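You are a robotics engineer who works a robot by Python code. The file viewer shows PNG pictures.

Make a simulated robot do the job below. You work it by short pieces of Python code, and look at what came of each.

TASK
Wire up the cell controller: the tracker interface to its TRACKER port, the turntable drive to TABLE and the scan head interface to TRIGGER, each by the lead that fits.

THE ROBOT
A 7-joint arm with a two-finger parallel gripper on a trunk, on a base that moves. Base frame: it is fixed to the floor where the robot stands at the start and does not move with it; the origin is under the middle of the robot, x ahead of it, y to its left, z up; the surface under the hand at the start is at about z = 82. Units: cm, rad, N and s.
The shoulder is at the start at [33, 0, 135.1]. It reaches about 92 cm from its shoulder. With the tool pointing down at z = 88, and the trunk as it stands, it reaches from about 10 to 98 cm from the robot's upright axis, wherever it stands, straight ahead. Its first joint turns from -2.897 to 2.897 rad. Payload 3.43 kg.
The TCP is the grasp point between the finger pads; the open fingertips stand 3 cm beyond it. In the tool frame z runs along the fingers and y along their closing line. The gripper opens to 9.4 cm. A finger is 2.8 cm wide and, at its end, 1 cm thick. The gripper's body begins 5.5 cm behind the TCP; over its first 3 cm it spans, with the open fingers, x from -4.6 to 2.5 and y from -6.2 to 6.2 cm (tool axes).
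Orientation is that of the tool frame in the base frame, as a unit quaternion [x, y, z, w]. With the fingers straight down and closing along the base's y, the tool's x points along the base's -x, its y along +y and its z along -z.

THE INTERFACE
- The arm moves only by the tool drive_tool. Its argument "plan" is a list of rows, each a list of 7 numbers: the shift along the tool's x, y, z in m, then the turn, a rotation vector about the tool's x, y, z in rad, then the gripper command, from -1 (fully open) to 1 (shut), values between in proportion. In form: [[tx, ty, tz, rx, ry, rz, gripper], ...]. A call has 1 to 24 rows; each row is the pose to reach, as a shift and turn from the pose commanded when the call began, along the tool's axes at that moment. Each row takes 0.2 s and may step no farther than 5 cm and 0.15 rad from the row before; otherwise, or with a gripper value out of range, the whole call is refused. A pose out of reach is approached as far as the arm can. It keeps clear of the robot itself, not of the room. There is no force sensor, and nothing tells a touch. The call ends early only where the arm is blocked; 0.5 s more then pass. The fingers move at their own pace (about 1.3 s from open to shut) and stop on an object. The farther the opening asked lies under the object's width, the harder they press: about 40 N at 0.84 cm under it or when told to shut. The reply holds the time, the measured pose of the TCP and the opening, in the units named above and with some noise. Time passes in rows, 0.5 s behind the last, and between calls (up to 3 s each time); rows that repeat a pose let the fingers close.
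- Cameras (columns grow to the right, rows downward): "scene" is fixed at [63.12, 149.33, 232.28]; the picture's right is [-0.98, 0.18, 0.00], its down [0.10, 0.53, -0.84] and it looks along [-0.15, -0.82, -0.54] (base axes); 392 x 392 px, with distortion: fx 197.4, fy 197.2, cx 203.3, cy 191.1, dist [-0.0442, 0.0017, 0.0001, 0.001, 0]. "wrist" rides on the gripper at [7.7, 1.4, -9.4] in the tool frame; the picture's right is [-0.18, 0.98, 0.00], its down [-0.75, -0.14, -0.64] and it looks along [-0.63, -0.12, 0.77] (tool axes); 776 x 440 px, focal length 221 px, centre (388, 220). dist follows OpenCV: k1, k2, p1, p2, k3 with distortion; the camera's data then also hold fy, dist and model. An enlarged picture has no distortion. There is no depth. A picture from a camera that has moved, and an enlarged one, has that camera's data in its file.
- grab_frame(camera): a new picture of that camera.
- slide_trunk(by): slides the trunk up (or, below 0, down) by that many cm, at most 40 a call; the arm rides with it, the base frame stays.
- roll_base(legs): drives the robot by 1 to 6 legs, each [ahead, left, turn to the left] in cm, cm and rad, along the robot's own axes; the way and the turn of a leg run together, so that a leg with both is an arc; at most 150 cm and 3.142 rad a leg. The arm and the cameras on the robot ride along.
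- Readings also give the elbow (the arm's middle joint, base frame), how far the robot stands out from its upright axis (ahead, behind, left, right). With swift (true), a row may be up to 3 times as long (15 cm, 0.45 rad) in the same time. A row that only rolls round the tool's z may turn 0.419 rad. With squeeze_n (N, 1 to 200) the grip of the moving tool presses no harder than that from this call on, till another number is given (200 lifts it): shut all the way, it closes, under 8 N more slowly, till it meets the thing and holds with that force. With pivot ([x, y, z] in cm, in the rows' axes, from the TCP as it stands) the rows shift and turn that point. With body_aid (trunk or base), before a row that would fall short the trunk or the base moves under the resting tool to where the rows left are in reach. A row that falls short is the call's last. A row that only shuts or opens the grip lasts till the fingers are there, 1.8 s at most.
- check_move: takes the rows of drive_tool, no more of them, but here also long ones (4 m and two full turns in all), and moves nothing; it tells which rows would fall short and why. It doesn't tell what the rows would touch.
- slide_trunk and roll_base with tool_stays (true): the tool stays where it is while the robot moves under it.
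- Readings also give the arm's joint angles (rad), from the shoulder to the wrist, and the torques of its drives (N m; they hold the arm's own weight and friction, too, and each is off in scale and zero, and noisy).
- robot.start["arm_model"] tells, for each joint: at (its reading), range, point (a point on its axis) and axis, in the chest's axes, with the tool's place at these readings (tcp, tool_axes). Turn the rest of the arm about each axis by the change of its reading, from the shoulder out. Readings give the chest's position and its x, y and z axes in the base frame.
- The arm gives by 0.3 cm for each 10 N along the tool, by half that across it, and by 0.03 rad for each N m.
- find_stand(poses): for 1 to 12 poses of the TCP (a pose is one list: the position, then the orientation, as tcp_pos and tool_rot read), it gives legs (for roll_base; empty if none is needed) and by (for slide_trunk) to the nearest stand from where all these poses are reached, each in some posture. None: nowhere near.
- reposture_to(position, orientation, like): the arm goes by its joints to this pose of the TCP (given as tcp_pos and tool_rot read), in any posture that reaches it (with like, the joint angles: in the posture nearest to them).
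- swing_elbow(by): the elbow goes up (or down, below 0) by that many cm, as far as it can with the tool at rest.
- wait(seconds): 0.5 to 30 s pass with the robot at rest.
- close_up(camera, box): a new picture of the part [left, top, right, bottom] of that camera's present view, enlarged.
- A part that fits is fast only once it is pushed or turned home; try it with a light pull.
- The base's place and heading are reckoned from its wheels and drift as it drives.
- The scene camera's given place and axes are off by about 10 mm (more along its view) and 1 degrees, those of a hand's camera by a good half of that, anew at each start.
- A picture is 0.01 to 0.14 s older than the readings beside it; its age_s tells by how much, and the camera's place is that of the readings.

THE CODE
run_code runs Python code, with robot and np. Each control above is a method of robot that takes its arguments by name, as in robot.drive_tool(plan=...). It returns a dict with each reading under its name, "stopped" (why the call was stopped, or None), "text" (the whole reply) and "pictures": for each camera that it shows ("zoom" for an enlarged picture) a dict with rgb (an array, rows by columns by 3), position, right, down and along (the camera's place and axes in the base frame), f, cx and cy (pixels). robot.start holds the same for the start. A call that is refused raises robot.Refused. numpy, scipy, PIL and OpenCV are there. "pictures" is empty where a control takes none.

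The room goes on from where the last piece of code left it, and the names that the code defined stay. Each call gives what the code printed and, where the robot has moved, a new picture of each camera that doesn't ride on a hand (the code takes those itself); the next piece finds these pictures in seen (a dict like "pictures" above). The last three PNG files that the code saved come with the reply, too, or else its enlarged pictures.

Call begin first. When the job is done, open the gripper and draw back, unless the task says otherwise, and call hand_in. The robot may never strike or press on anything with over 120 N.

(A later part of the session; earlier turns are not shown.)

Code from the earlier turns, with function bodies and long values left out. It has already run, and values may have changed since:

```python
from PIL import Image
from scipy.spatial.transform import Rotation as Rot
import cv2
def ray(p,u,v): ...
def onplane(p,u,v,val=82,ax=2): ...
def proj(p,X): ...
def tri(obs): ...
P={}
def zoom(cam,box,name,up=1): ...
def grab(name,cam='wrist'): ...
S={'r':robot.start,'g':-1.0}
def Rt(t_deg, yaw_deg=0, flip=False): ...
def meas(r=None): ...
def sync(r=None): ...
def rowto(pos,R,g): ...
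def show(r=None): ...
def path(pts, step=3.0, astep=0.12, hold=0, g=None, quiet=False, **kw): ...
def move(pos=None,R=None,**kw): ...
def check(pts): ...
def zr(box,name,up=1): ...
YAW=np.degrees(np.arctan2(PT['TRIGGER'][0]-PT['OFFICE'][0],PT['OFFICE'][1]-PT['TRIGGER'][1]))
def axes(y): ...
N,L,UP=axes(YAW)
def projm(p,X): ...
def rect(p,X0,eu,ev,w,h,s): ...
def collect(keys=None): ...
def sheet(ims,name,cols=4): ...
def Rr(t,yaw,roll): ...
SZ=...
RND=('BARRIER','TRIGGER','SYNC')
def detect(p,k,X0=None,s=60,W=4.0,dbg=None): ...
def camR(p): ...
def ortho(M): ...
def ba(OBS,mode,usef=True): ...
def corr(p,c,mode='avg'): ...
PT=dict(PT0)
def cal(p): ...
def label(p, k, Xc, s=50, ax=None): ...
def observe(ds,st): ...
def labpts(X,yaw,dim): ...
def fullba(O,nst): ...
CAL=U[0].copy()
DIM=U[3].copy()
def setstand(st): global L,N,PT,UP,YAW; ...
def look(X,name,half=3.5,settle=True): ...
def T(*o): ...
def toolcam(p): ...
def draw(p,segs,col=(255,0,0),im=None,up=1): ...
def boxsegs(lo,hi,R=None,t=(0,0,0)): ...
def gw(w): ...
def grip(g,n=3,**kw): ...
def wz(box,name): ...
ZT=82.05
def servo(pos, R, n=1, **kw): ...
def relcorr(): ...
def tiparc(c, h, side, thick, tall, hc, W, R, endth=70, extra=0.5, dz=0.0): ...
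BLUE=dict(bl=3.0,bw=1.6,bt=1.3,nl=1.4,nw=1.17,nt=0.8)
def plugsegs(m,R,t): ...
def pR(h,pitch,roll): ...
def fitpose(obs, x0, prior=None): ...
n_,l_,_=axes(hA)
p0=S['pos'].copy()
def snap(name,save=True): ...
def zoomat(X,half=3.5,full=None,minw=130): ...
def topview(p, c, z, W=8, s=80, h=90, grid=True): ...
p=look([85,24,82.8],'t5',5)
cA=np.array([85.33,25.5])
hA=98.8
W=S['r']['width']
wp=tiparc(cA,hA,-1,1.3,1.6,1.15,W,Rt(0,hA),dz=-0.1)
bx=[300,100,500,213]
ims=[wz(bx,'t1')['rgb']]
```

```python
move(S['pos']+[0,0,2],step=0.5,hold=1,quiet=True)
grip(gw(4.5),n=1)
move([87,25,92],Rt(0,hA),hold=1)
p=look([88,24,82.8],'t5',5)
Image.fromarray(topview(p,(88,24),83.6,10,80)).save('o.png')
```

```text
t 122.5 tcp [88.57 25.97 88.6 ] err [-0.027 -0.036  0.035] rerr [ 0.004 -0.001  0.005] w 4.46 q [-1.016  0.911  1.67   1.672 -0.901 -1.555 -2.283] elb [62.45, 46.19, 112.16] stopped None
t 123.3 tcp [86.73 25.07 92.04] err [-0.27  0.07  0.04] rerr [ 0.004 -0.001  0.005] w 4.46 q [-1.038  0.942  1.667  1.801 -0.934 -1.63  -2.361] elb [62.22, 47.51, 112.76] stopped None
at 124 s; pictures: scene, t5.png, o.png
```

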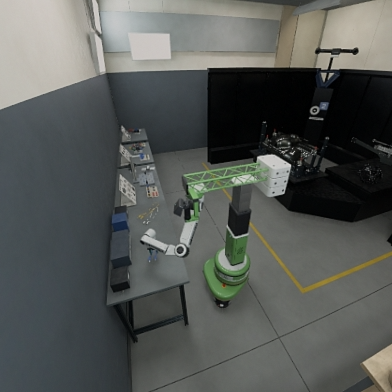

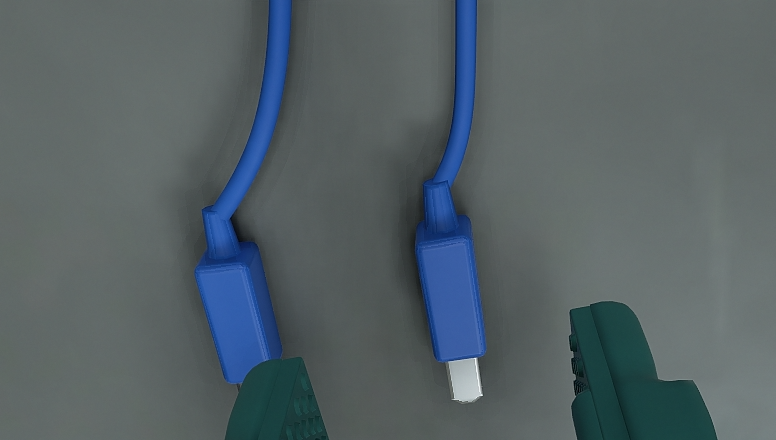

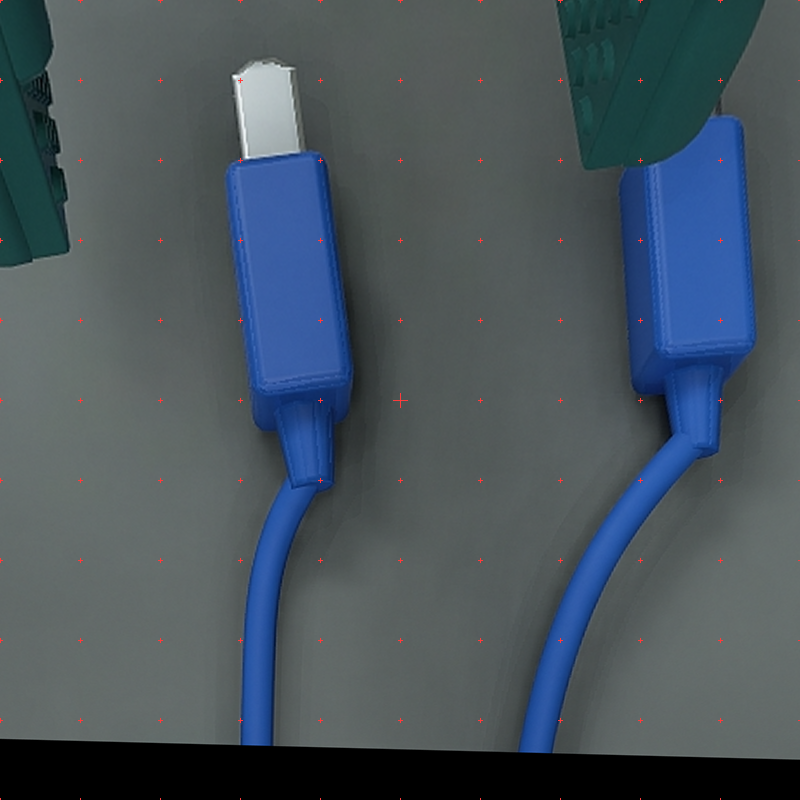

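```python
def grasp_pose(front,h,t=25,back=0.35,low=0.2):
    n_,l_,_=axes(h);tr=np.radians(t)
    tipc=np.r_[front[:2],ZT]-n_*(back+1.4*np.cos(tr))+UP*(low+1.4*np.sin(tr))
    R=Rt(t,h);return tipc-R.apply([0,0,3]),R
def tz(name,X=(-1.5,0,3.5),w=130):
    # zoom on a point given in the tool frame
    q=toolcam(dict(f=220.6*(1+CAL[6]),cx=388,cy=220));uv=proj(q,X);h=w*440/776
    return wz([uv[0]-w/2,uv[1]-h/2,uv[0]+w/2,uv[1]+h/2],name)
fA=np.array([86.4,27.05]);hA=97.4
gp,gR=grasp_pose(fA,hA)
grip(gw(3.4),n=0,quiet=True)
move(gp+[0,0,4],gR,hold=1)
move(gp+[0,0,0.8],gR,step=1,hold=1)
move(gp,gR,step=0.4,hold=1)
p=tz('g1',w=160)
x=np.r_[fA,ZT+.8,hA,0,90]
Image.fromarray(draw(p,plugsegs(BLUE,pR(*x[3:]),x[:3]),up=2)).save('o.png')
```

```text
t 126.6 tcp [86.69 23.99 89.67] err [-0.082 -0.197  0.109] rerr [ 0.001  0.001 -0.001] w 3.35 q [-0.752  0.997  1.745  1.705 -0.744 -1.868 -2.559] elb [69.72, 42.96, 114.46] stopped None
t 127.8 tcp [86.75 24.19 86.32] err [-0.022  0.003 -0.041] rerr [ 0.001  0.001 -0.001] w 3.35 q [-0.749  0.955  1.772  1.635 -0.693 -1.808 -2.536] elb [68.68, 41.99, 112.94] stopped None
t 128.9 tcp [86.64 24.35 85.46] err [-0.132  0.163 -0.101] rerr [ 0.001  0.001 -0.001] w 3.35 q [-0.744  0.951  1.785  1.611 -0.691 -1.78  -2.538] elb [69.22, 41.57, 112.89] stopped None
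at 129 s; pictures: scene, o.png
```

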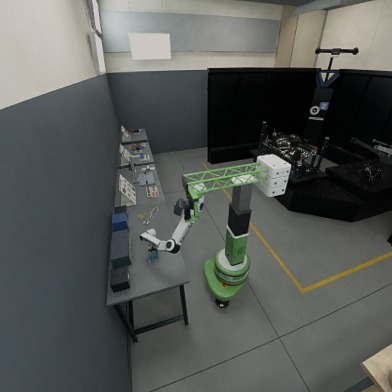

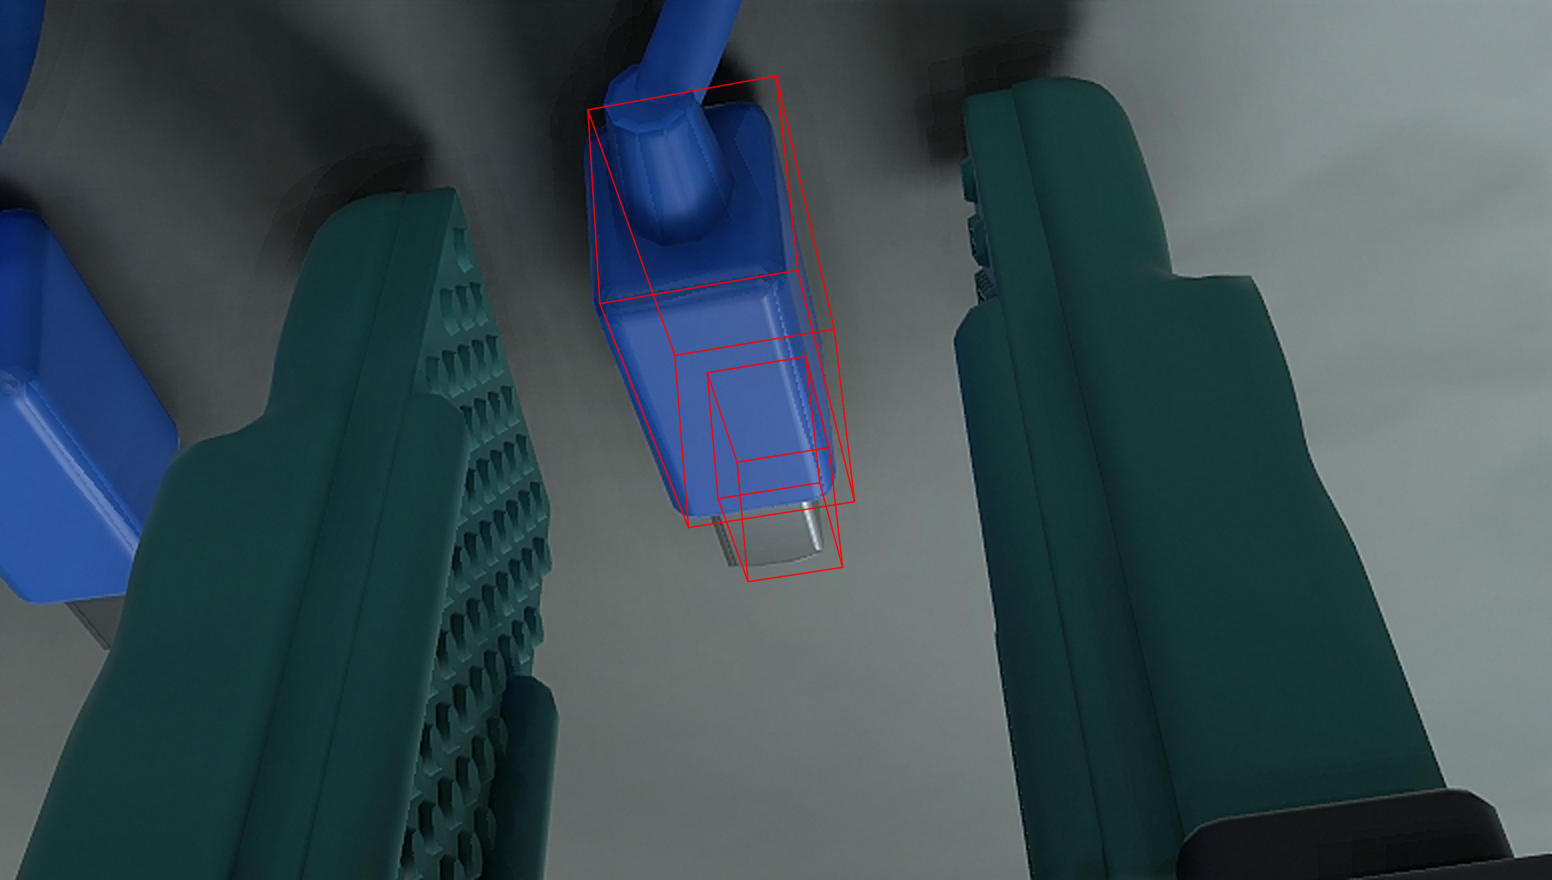

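```python
grip(1.0,n=6,squeeze_n=10)
p=tz('g2',w=130);ims=[p['rgb']]
move(S['pos']+[0,0,4],step=0.7,hold=2)
p=tz('g3',w=130);ims.append(p['rgb'])
sheet(ims,'sh',2)
snap('gf');zoom('scene',[125,215,190,280],'s1',2);
```

```text
t 132.0 tcp [86.65 24.32 85.46] err [-0.122  0.133 -0.101] rerr [-0.002  0.001 -0.001] w 1.25 q [-0.744  0.951  1.784  1.611 -0.689 -1.782 -2.536] elb [69.01, 41.67, 112.82] stopped None
t 133.7 tcp [86.9  24.22 89.59] err [0.128 0.033 0.029] rerr [-0.002  0.001 -0.001] w 1.25 q [-0.749  1.     1.745  1.693 -0.745 -1.859 -2.553] elb [69.86, 42.47, 114.27] stopped None
at 134 s; pictures: scene, sh.png, gf.png, s1.png
```

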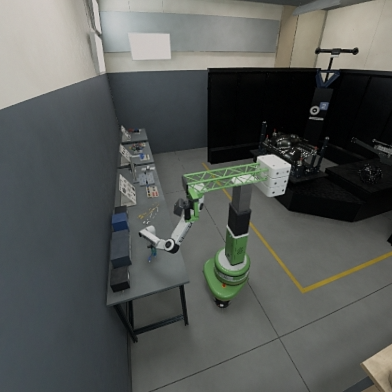

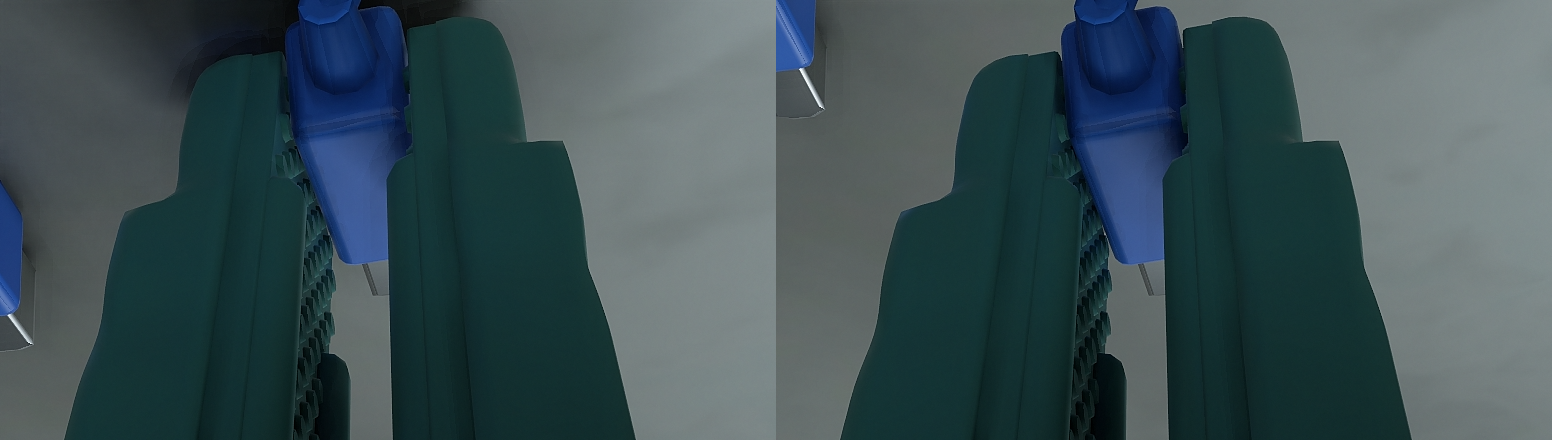

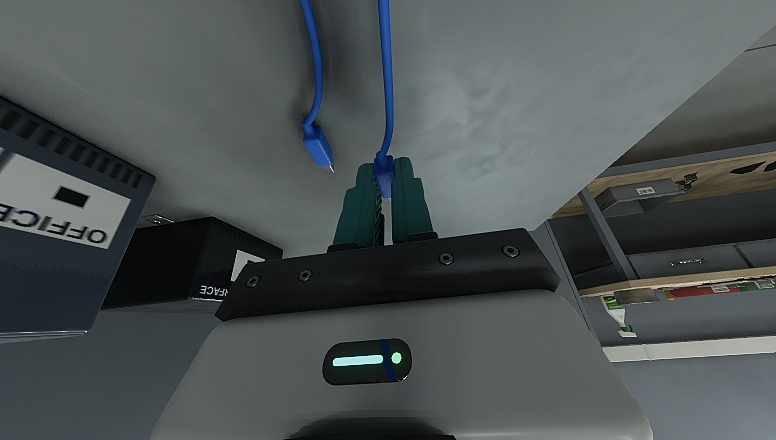

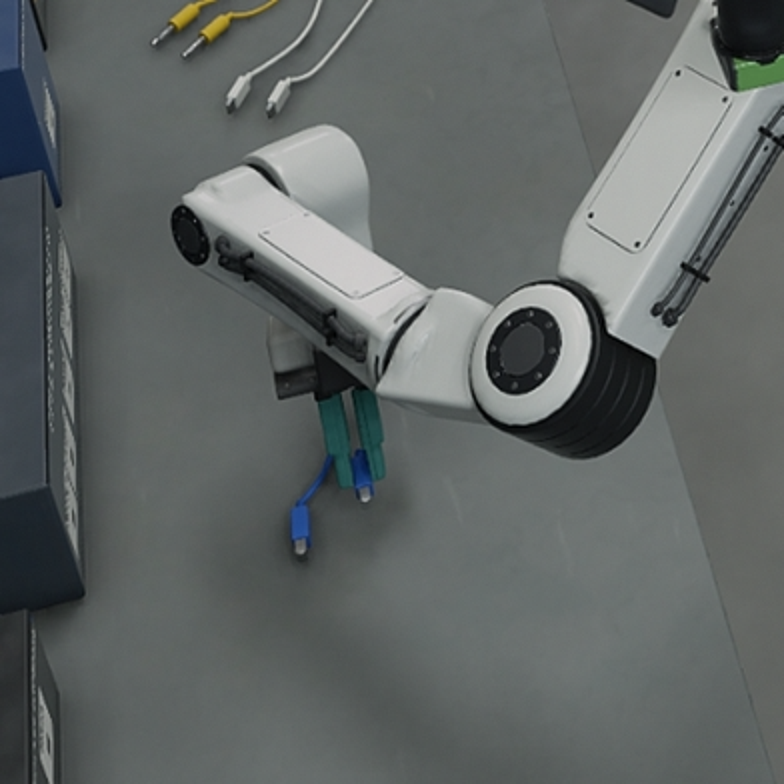

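```python
x=np.array([87.72,27.27,ZT+.8,92.7,0,90])
ims=[]
for n in('b1','b3','b5','b2'):
    p=P[n];im=draw(p,plugsegs(BLUE,pR(*x[3:]),x[:3]),up=2)
    c=proj(p,x[:3]-axes(92.7)[0]*1.0)*2;l=int(np.clip(c[0]-400,0,1552-800));t=int(np.clip(c[1]-380,0,880-760))
    ims.append(im[t:t+760,l:l+800])
sheet(ims,'sh',2)
```

```text
at 134 s; pictures: sh.png
```

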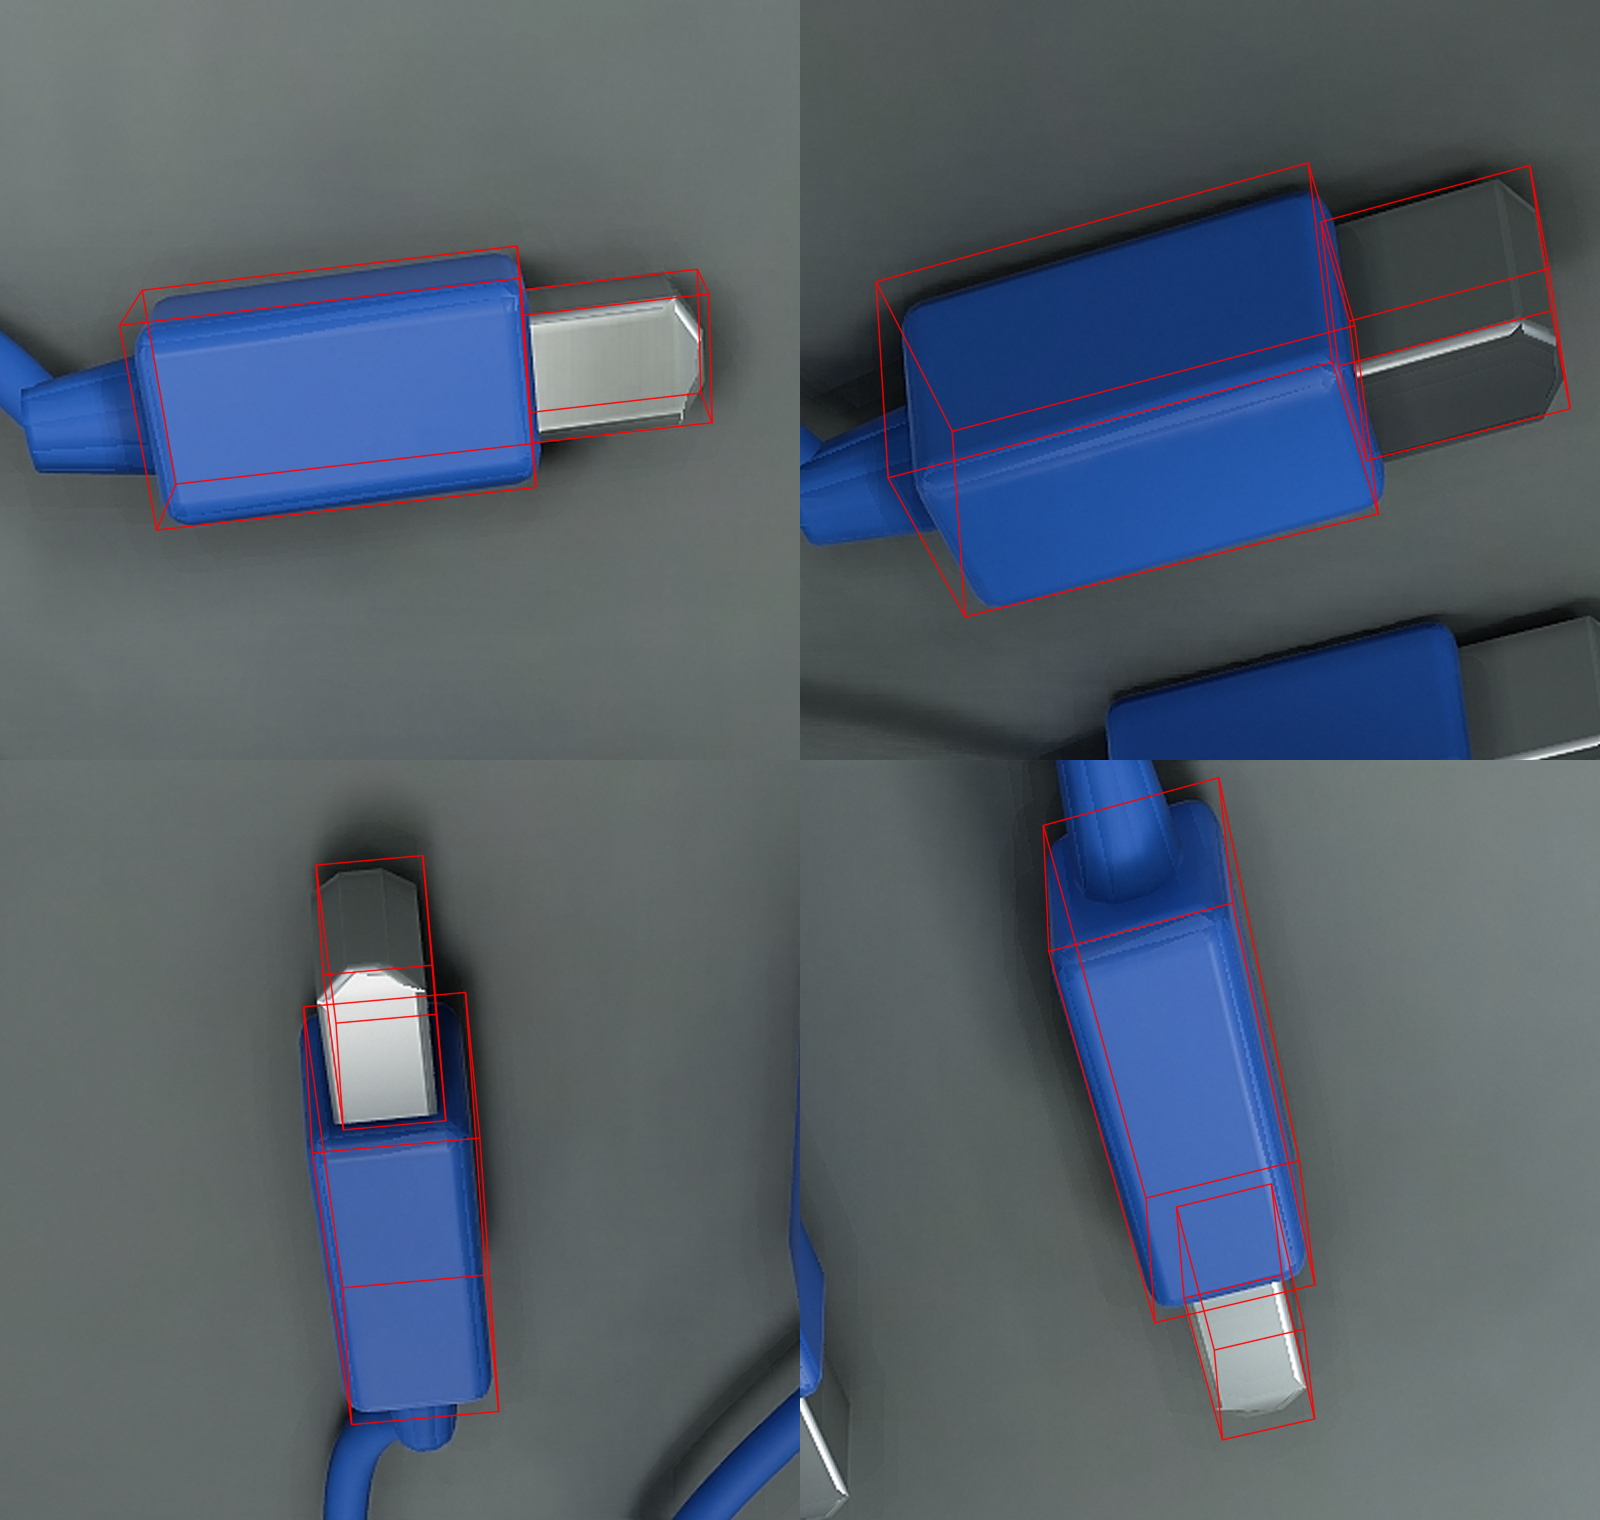

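```python
BLUE=dict(bl=2.9,bw=1.5,bt=1.3,nl=1.38,nw=1.17,nt=0.8,ch=0.22,r=0.13)
ZT=82.1
def plugsegs(m,R,t):
    return boxsegs([-m['bl'],-m['bw']/2,-m['bt']/2],[0,m['bw']/2,m['bt']/2],R,t)+boxsegs([0,-m['nw']/2,-m['nt']/2],[m['nl']-m['ch'],m['nw']/2,m['nt']/2],R,t)
def hull(p,m,R,t):
    # silhouette of the rounded body
    r=m['r'];rs=np.random.RandomState(0).randn(300,3);rs/=np.linalg.norm(rs,axis=1)[:,None]
    c=np.array([[x,y,z] for x in(-m['bl']+r,-r) for y in(-m['bw']/2+r,m['bw']/2-r) for z in(-m['bt']/2+r,m['bt']/2-r)])
    X=R.apply((c[:,None]+rs[None]*r).reshape(-1,3))+t
    return cv2.convexHull(projm(p,X).astype(np.float32))[:,0]
def overlay(p,m,R,t,up=2,im=None):
    im=draw(p,boxsegs([0,-m['nw']/2,-m['nt']/2],[m['nl']-m['ch'],m['nw']/2,m['nt']/2],R,t),up=up,im=im)
    h=((hull(p,m,R,t)*up-.5)*16).astype(np.int32);cv2.polylines(im,[h],True,(255,255,0),1,cv2.LINE_AA,4);return im
def inhand(ahead,below,t=25,pitch=0,roll=90,side=0):
    R0=Rt(t,0);return R0.inv()*pR(0,pitch,roll),R0.inv().apply([ahead,side,-below])
p=tz('g3',X=(-1,0,3.4),w=130)
H=inhand(2.89,2.69)
im=overlay(toolcam(p),BLUE,*H,up=3);Image.fromarray(im[:,600:1800]).save('o.png')
```

```text
at 134 s; pictures: o.png
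```

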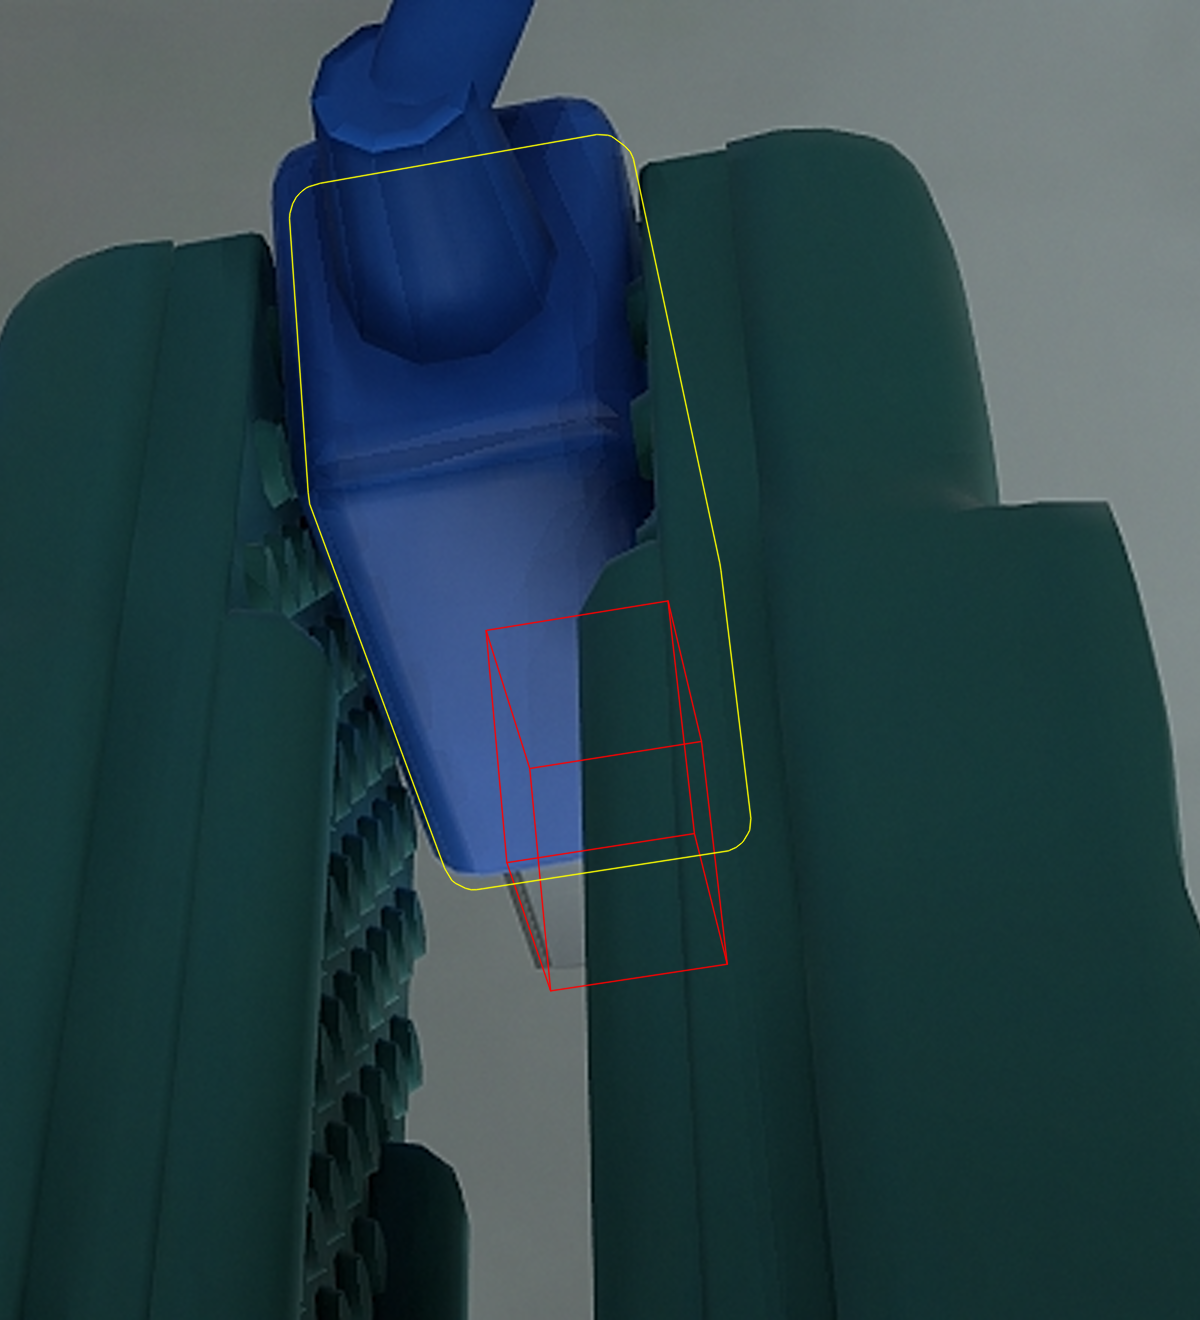

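```python
H=inhand(2.68,2.69,side=-0.03)
def tcp_for(tip,H,m,R):
    # TCP position that puts the nose tip at `tip` with tool orientation R
    return np.array(tip)-R.apply(H[1]+H[0].apply([m['nl'],0,0]))
RI=Rt(25,YAW)
pre=tcp_for(PT['DATA']-N*2.0,H,BLUE,RI);print(pre)
path([([85,38,90.5],Rt(25,85)),([88,44,90.5],Rt(25,50)),(pre-N*4+[0,0,0.5],RI)],step=1.5,astep=0.08)
move(pre,RI,step=1,hold=2)
snap('gf');zoom('scene',[115,220,195,300],'s1',2);
p=tz('g4',X=(-2,0,3.8),w=160);Image.fromarray(overlay(toolcam(p),BLUE,*H,up=2)).save('o.png')
```

```text
[101.505  43.18   89.265]
t 140.1 tcp [97.58 42.75 89.67] err [ 0.04   0.1   -0.095] rerr [ 0.005 -0.008 -0.003] w 1.25 q [-1.026  1.422  2.107  1.463 -1.115 -0.661 -0.733] elb [64.54, 53.46, 127.23] stopped None
t 141.6 tcp [101.45  43.14  89.4 ] err [-0.055 -0.04   0.135] rerr [ 0.005 -0.008 -0.003] w 1.25 q [-0.944  1.393  2.084  1.295 -1.236 -0.641 -0.6  ] elb [67.33, 51.55, 126.51] stopped None
at 142 s; pictures: scene, gf.png, s1.png, o.png
```

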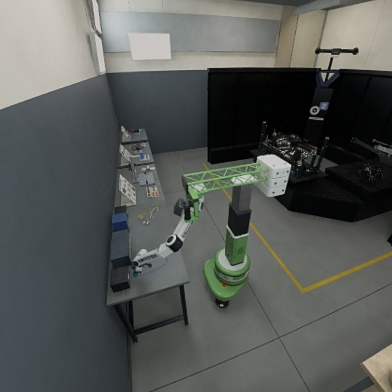

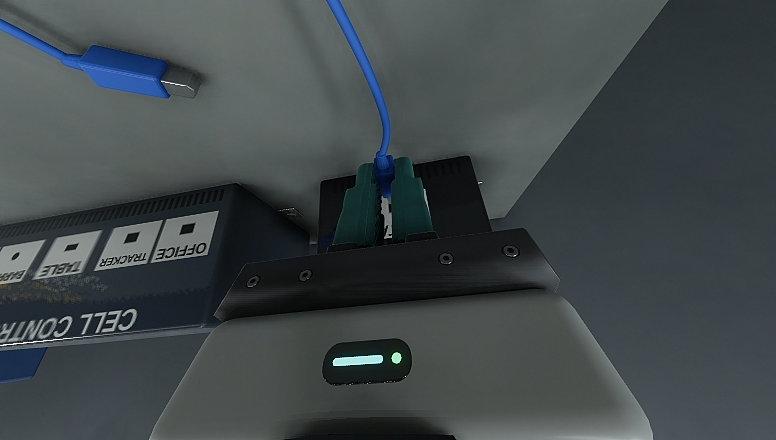

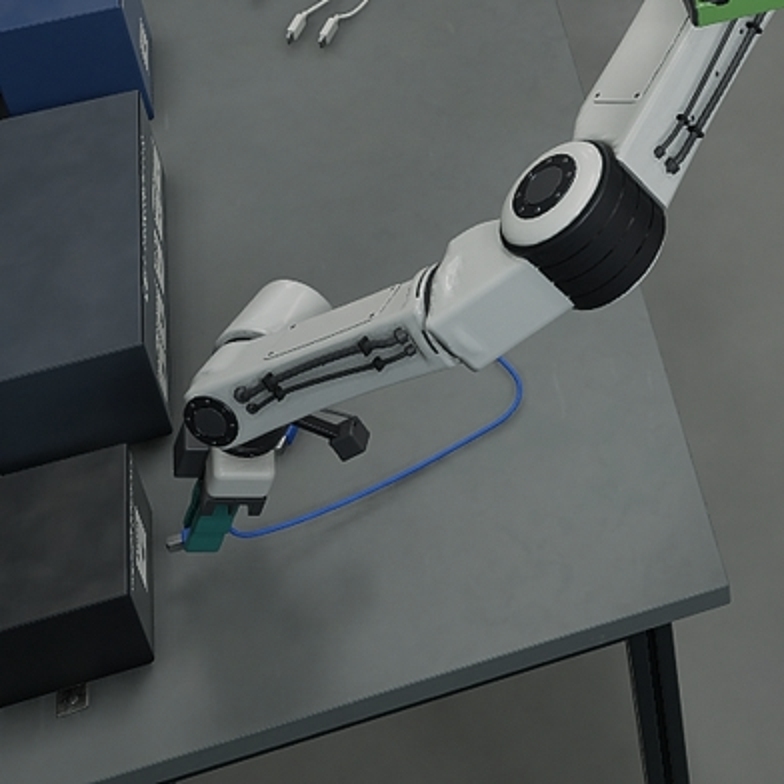

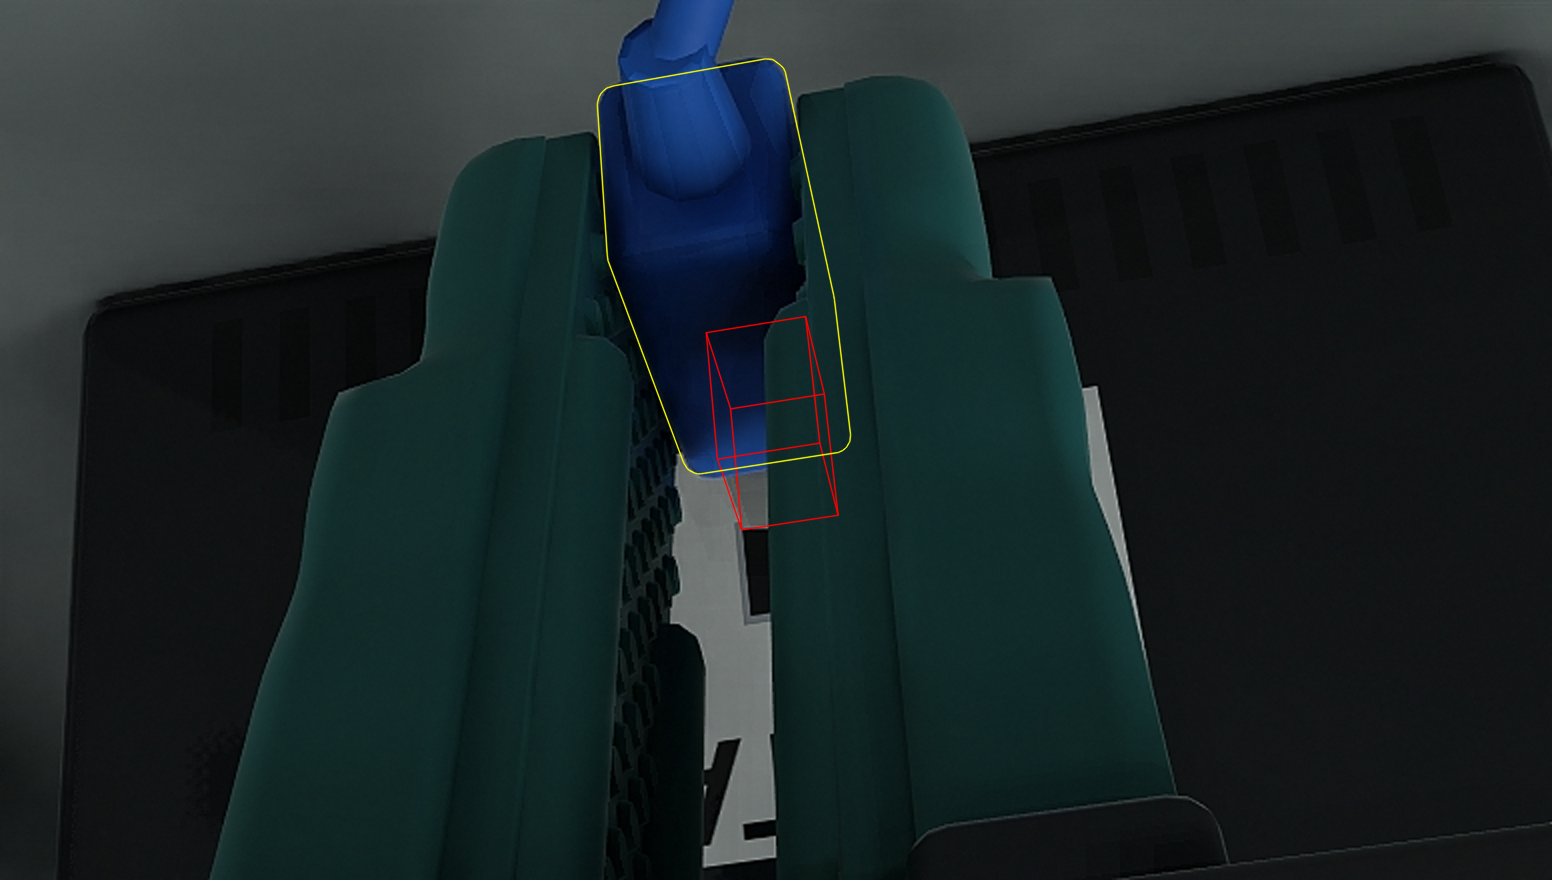

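```python
def portsegs(k,X=None):
    X=PT[k] if X is None else X;w,h=SZ[k];out=[]
    if k in RND:
        a=np.linspace(0,2*np.pi,25);c=[X+L*np.cos(t)*w/2+UP*np.sin(t)*w/2 for t in a];out+=list(zip(c[:-1],c[1:]))
    else:
        c=[X+L*a*w/2+UP*b*h/2 for a,b in((1,1),(-1,1),(-1,-1),(1,-1),(1,1))];out+=list(zip(c[:-1],c[1:]))
    c=list(labpts(X,YAW,DIM));c.append(c[0]);return out+list(zip(c[:-1],c[1:]))
def toolpose(p):
    # tool pose implied by a calibrated picture
    q=toolcam(p);Rm=camR(p)@camR(q).T;return p['position']-Rm@q['position'],Rot.from_matrix(Rm)
def status(k,H,m,name='o',w=130,X=(-2.2,0,3.6),up=2,save=True):
    p=tz('_s',X=X,w=w);t,R=toolpose(p)
    tip=t+R.apply(H[1]+H[0].apply([m['nl'],0,0]));d=tip-PT[k]
    e=(Rot.from_euler('z',-YAW,degrees=True)*R*H[0]).as_euler('ZYX',degrees=True)
    print('tip rel port N,L,U',np.array([d@N,d@L,d[2]]),'ypr',e,'w',S['r']['width'],'tq',S['r']['joint torques'])
    im=overlay(toolcam(p),m,*H,up=up);im=draw(p,portsegs(k),(0,255,255),im,up)
    if save: Image.fromarray(im).save(name+'.png')
    return im
status('DATA',H,BLUE);
```

```text
tip rel port N,L,U [-2.012 -0.082  0.134] ypr [-0.169 -0.493 90.153] w 1.25 tq [0.08, 15.09, -12.17, 1.24, -0.45, 0.67, 0.11]
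at 142 s; pictures: o.png
```

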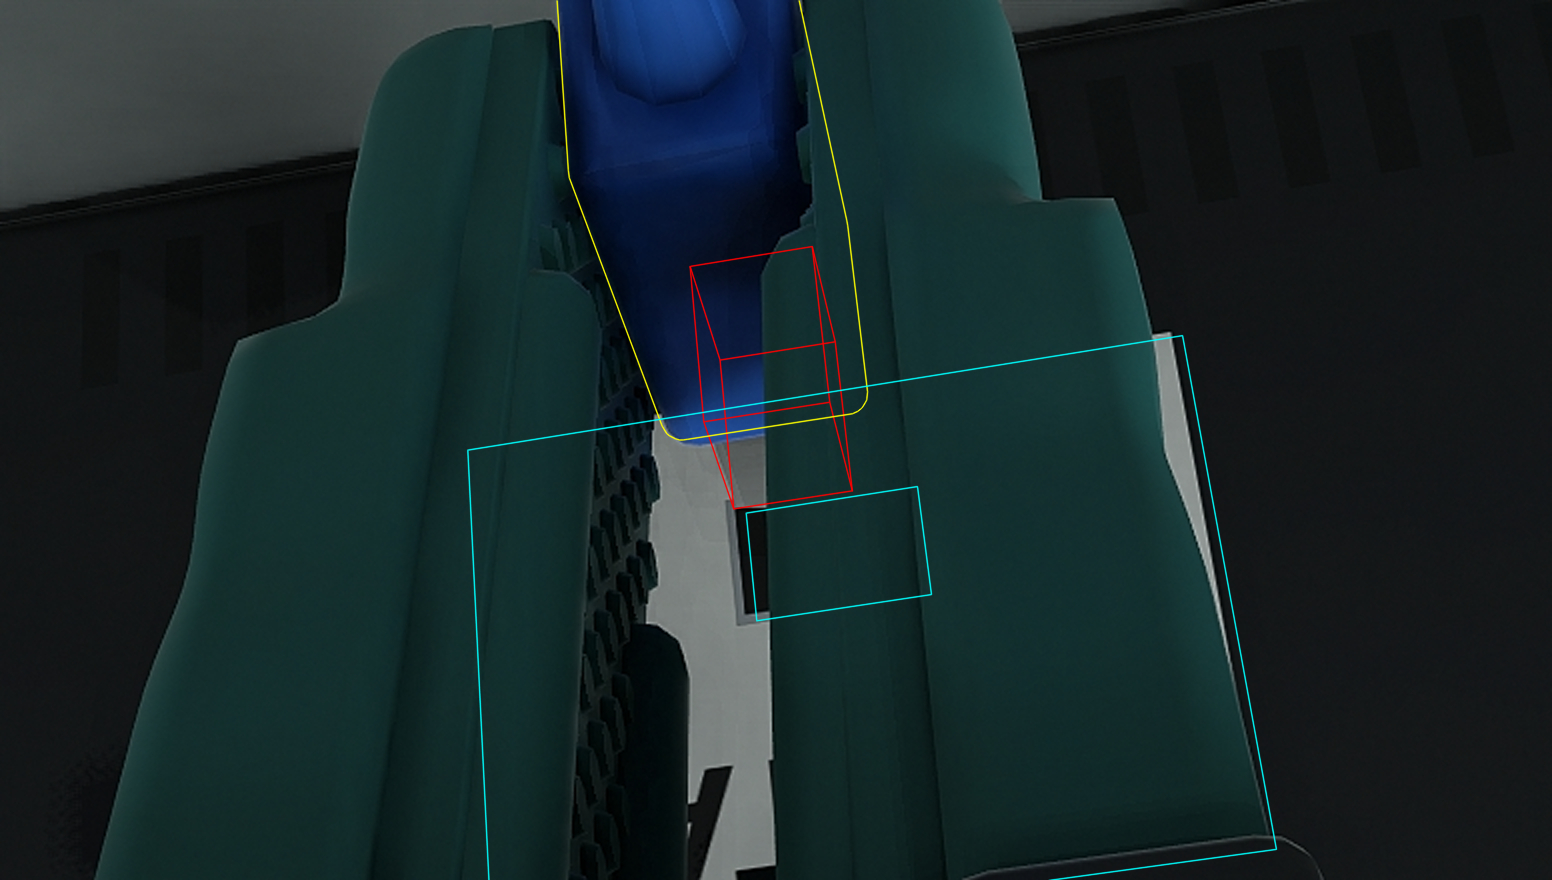

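```python
AM=robot.start['arm_model']
def jac(r,point=None):
    q=np.array(r['joint angles']);R=Rot.identity();t=np.zeros(3);ax=[];pt=[]
    for i in range(7):
        a=R.apply(AM['axis'][i]);p=R.apply(AM['point'][i])+t;ax.append(a);pt.append(p)
        Ri=Rot.from_rotvec(a*(q[i]-AM['at'][i]));R=Ri*R;t=Ri.apply(t-p)+p
    C=np.array(r['chest axes']).T;o=np.array(r['chest position']);tcp=C@(R.apply(AM['tcp'])+t)+o
    X=tcp if point is None else point
    return np.array([np.cross(C@a,(X-(C@p+o))/100) for a,p in zip(ax,pt)]),tcp
def force(r,tq0,X):
    J,_=jac(r,X);w=np.array([1,.6,.6,1,3,3,3])[:,None]
    F=np.linalg.lstsq(J*w,(np.array(r['joint torques'])-tq0)*w[:,0],rcond=None)[0]
    return np.array([F@N,F@L,F[2]])
def creep(k,H,m,dist,step=0.15,fmax=8,tq0=None,d=None):
    d=N if d is None else d
    n=int(round(dist/step))
    for i in range(n):
        r=move(S['pos']+d*step,quiet=True)
        if tq0 is None: tq0=np.array(r['joint torques'])
        t,R=meas();tip=t+R.apply(H[1]+H[0].apply([m['nl'],0,0]));e=tip-PT[k];F=force(r,tq0,tip)
        c=S['pos']+S['R'].apply(H[1]+H[0].apply([m['nl'],0,0]))-PT[k]
        print('cmdN %.2f'%(c@N),'tip',np.array([e@N,e@L,e[2]]),'F',np.round(F,1),'w',r['width'])
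        if r['stopped'] or abs(F[0])>fmax or np.linalg.norm(F)>1.5*fmax: break
    return tq0
move(S['pos']+N*1.2-UP*0.17,step=0.4,hold=1)
a=status('DATA',H,BLUE,save=False)
tq0=creep('DATA',H,BLUE,1.5,fmax=6)
b=status('DATA',H,BLUE,save=False)
sheet([a[:,400:1200],b[:,400:1200]],'sh',2)
```

```text
t 142.7 tcp [102.64  43.4   88.98] err [-0.055  0.061 -0.115] rerr [ 0.005 -0.008 -0.003] w 1.25 q [-0.92   1.374  2.068  1.237 -1.267 -0.639 -0.55 ] elb [68.03, 50.79, 126.03] stopped None
tip rel port N,L,U [-0.803  0.034 -0.194] ypr [-0.158 -0.482 90.171] w 1.25 tq [0.64, 15.26, -12.39, 1.06, -0.58, 0.49, 0.21]
cmdN -0.65 tip [-0.528  0.087 -0.19 ] F [0. 0. 0.] w 1.25
cmdN -0.50 tip [-0.405  0.02  -0.09 ] F [ 0.3  0.2 -0.8] w 1.25
cmdN -0.35 tip [-0.226 -0.001  0.01 ] F [-0.   0.1 -0.3] w 1.25
cmdN -0.20 tip [-0.045  0.024  0.087] F [-0.2  0.5  0.1] w 1.25
cmdN -0.05 tip [-0.016  0.054 -0.091] F [-0.8  0.1  1.1] w 1.25
cmdN 0.10 tip [ 0.049  0.089 -0.01 ] F [ 4.  -0.3 -0.8] w 1.25
cmdN 0.25 tip [ 0.056  0.074 -0.018] F [ 5.9 -0.5 -0.7] w 1.25
cmdN 0.40 tip [ 0.075  0.071 -0.014] F [11.6 -0.5 -1.9] w 1.25
tip rel port N,L,U [ 0.072  0.094 -0.091] ypr [-0.165  0.58  90.364] w 1.25 tq [2.75, 16.76, -16.54, -0.91, -0.25, 2.58, 0.15]
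at 147 s; pictures: scene, sh.png
```

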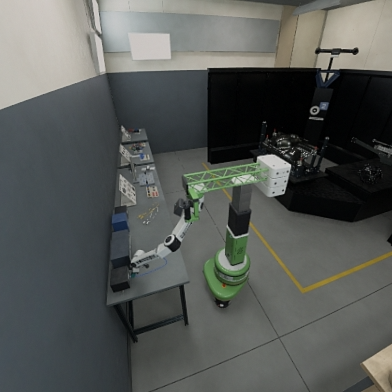

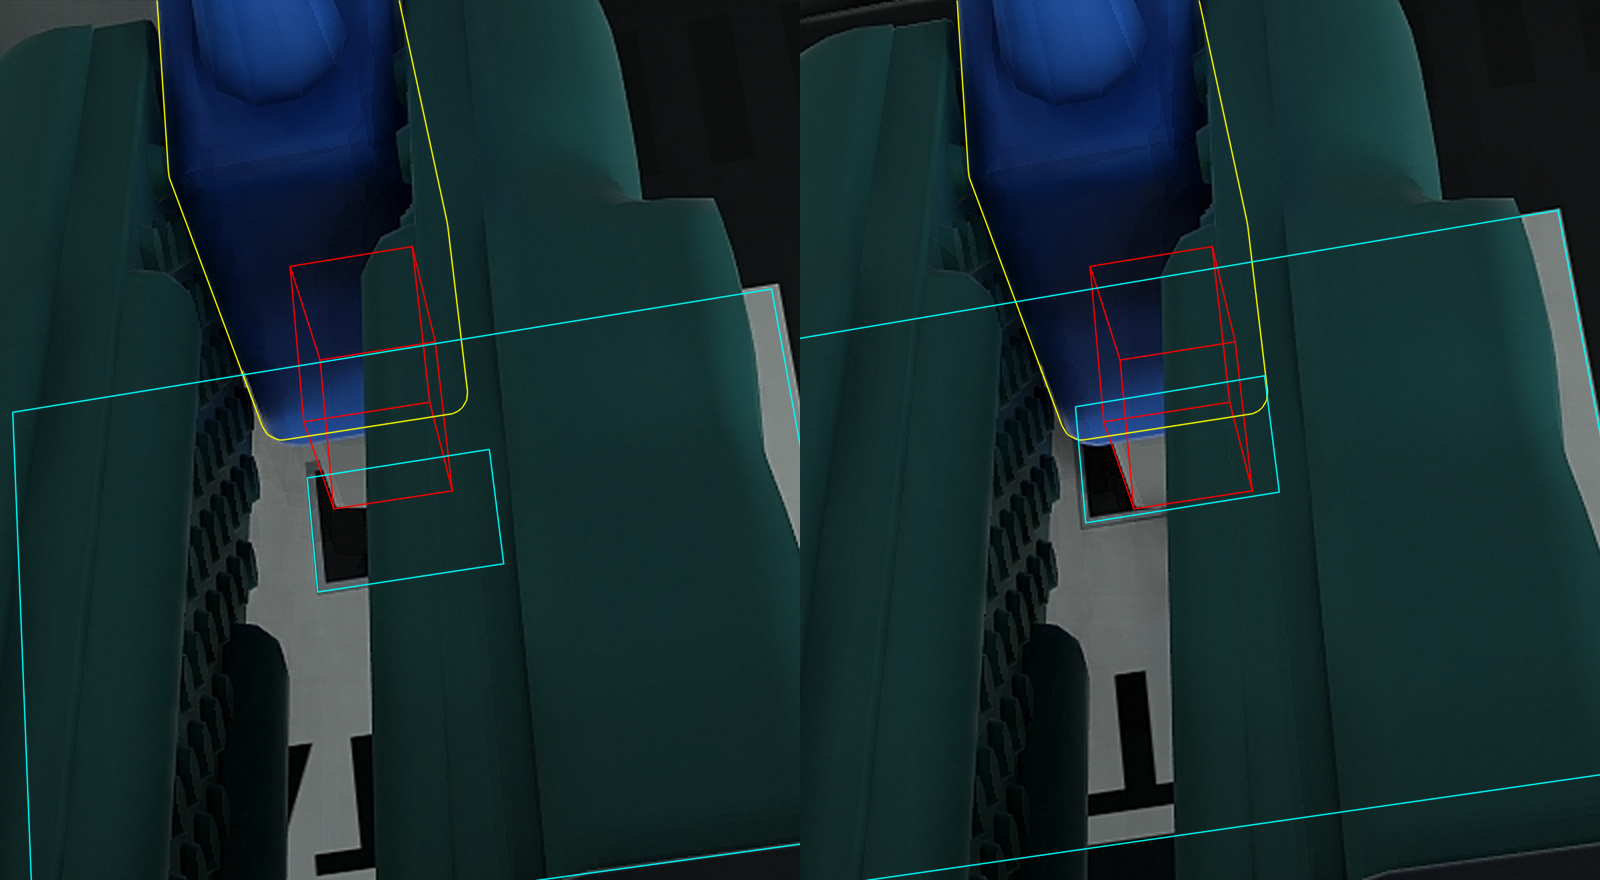

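```python
base=S['pos']-N*0.9-L*0.07
for du in(0.12,0.25):
    move(base+UP*du,step=0.3,hold=1,quiet=True);print('du',du)
    creep('DATA',H,BLUE,1.05,fmax=4)
move(base-N*2,step=0.5,hold=1)
```

```text
du 0.12
cmdN -0.35 tip [-0.268 -0.037  0.064] F [0. 0. 0.] w 1.25
cmdN -0.20 tip [-0.122 -0.07  -0.046] F [ 0.2 -0.4  0.2] w 1.25
cmdN -0.05 tip [-0.081 -0.072  0.034] F [-1.4 -0.2  1.8] w 1.25
cmdN 0.10 tip [ 0.111 -0.068  0.064] F [ 3.  -0.5  0.1] w 1.25
cmdN 0.25 tip [ 0.135 -0.067  0.056] F [ 9.7 -1.5 -2.6] w 1.25
du 0.25
cmdN -0.35 tip [-0.281 -0.11   0.321] F [0. 0. 0.] w 1.25
cmdN -0.20 tip [-0.085 -0.227  0.151] F [ 1.3 -0.1 -1.8] w 1.25
cmdN -0.05 tip [-0.06  -0.038  0.291] F [ 0.5 -0.1 -0.7] w 1.25
cmdN 0.10 tip [-0.013 -0.018  0.243] F [ 6.7 -0.9 -2.7] w 1.25
t 154.5 tcp [101.22  42.99  89.19] err [ 0.201 -0.054  0.095] rerr [-0.002 -0.004 -0.004] w 1.25 q [-0.955  1.388  2.08   1.307 -1.225 -0.646 -0.606] elb [66.71, 51.51, 126.08] stopped None
at 155 s; pictures: scene
```

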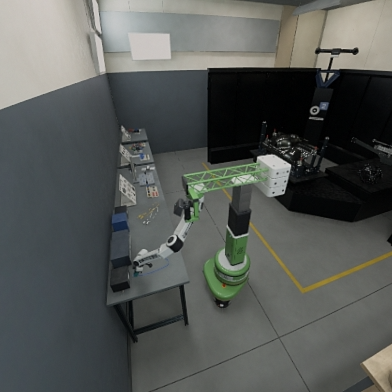

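```python
def fk(q,r=None):
    r=r or S['r'];R=Rot.identity();t=np.zeros(3);ax=[];pt=[]
    C=ortho(np.array(r['chest axes']).T);o=np.array(r['chest position'])
    for i in range(7):
        a=R.apply(AM['axis'][i]);a/=np.linalg.norm(a);p=R.apply(AM['point'][i])+t;ax.append(C@a);pt.append(C@p+o)
        Ri=Rot.from_rotvec(a*(q[i]-AM['at'][i]));R=Ri*R;t=Ri.apply(t-p)+p
    return np.array(ax),np.array(pt),C@(R.apply(AM['tcp'])+t)+o,Rot.from_matrix(C@R.as_matrix()@ortho(np.array(AM['tool_axes']).T))
move(S['pos']-N*8+UP*5,step=1.5,hold=1)
ax,pt,tc,Rf=fk(S['r']['joint angles']);print(tc,meas()[0],pt,ax[5])
p=zoom('scene',[122,220,187,285],'s1')
# scene offset from the known fingertip
im=draw(p,[(pt[5]-ax[5]*10,pt[5]+ax[5]*10),(pt[5],tc),(pt[3],pt[5])],up=3)
for s in range(-10,11,2): cv2.circle(im,tuple(int(v) for v in proj(p,pt[5]+ax[5]*s)*3),3 if s<0 else 5,(0,255,0) if s>0 else (255,255,0),1)
t,R=meas()
im=draw(p,boxsegs([-4.6,-4.5,-8.5],[2.5,4.5,-5.5],R,t)+boxsegs([-1.4,-1.65,-5],[1.4,1.65,3],R,t),(0,255,255),im,3)
Image.fromarray(im).save('o.png');print(p['f']*3/np.linalg.norm(pt[5]-p['position']),'px/cm')
```

```text
t 156.3 tcp [93.17 41.71 94.25] err [ 0.081 -0.275  0.155] rerr [ 0.002 -0.006 -0.003] w 1.25 q [-1.185  1.442  2.011  1.716 -1.03  -0.815 -0.782] elb [59.65, 55.89, 128.47] stopped None
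[93.132 41.707 94.204] [93.17 41.71 94.25] [[ 47.405  21.049 144.89 ]
 [ 47.402  21.048 134.89 ]
 [ 50.09   31.756 133.461]
 [ 59.599  55.71  128.536]
 [ 69.599  54.818 123.623]
 [ 84.455  40.576 112.743]
 [ 87.421  40.961 106.414]] [-0.539 -0.787 -0.3  ]
21.330164267063076 px/cm
at 156 s; pictures: scene, s1.png, o.png
```

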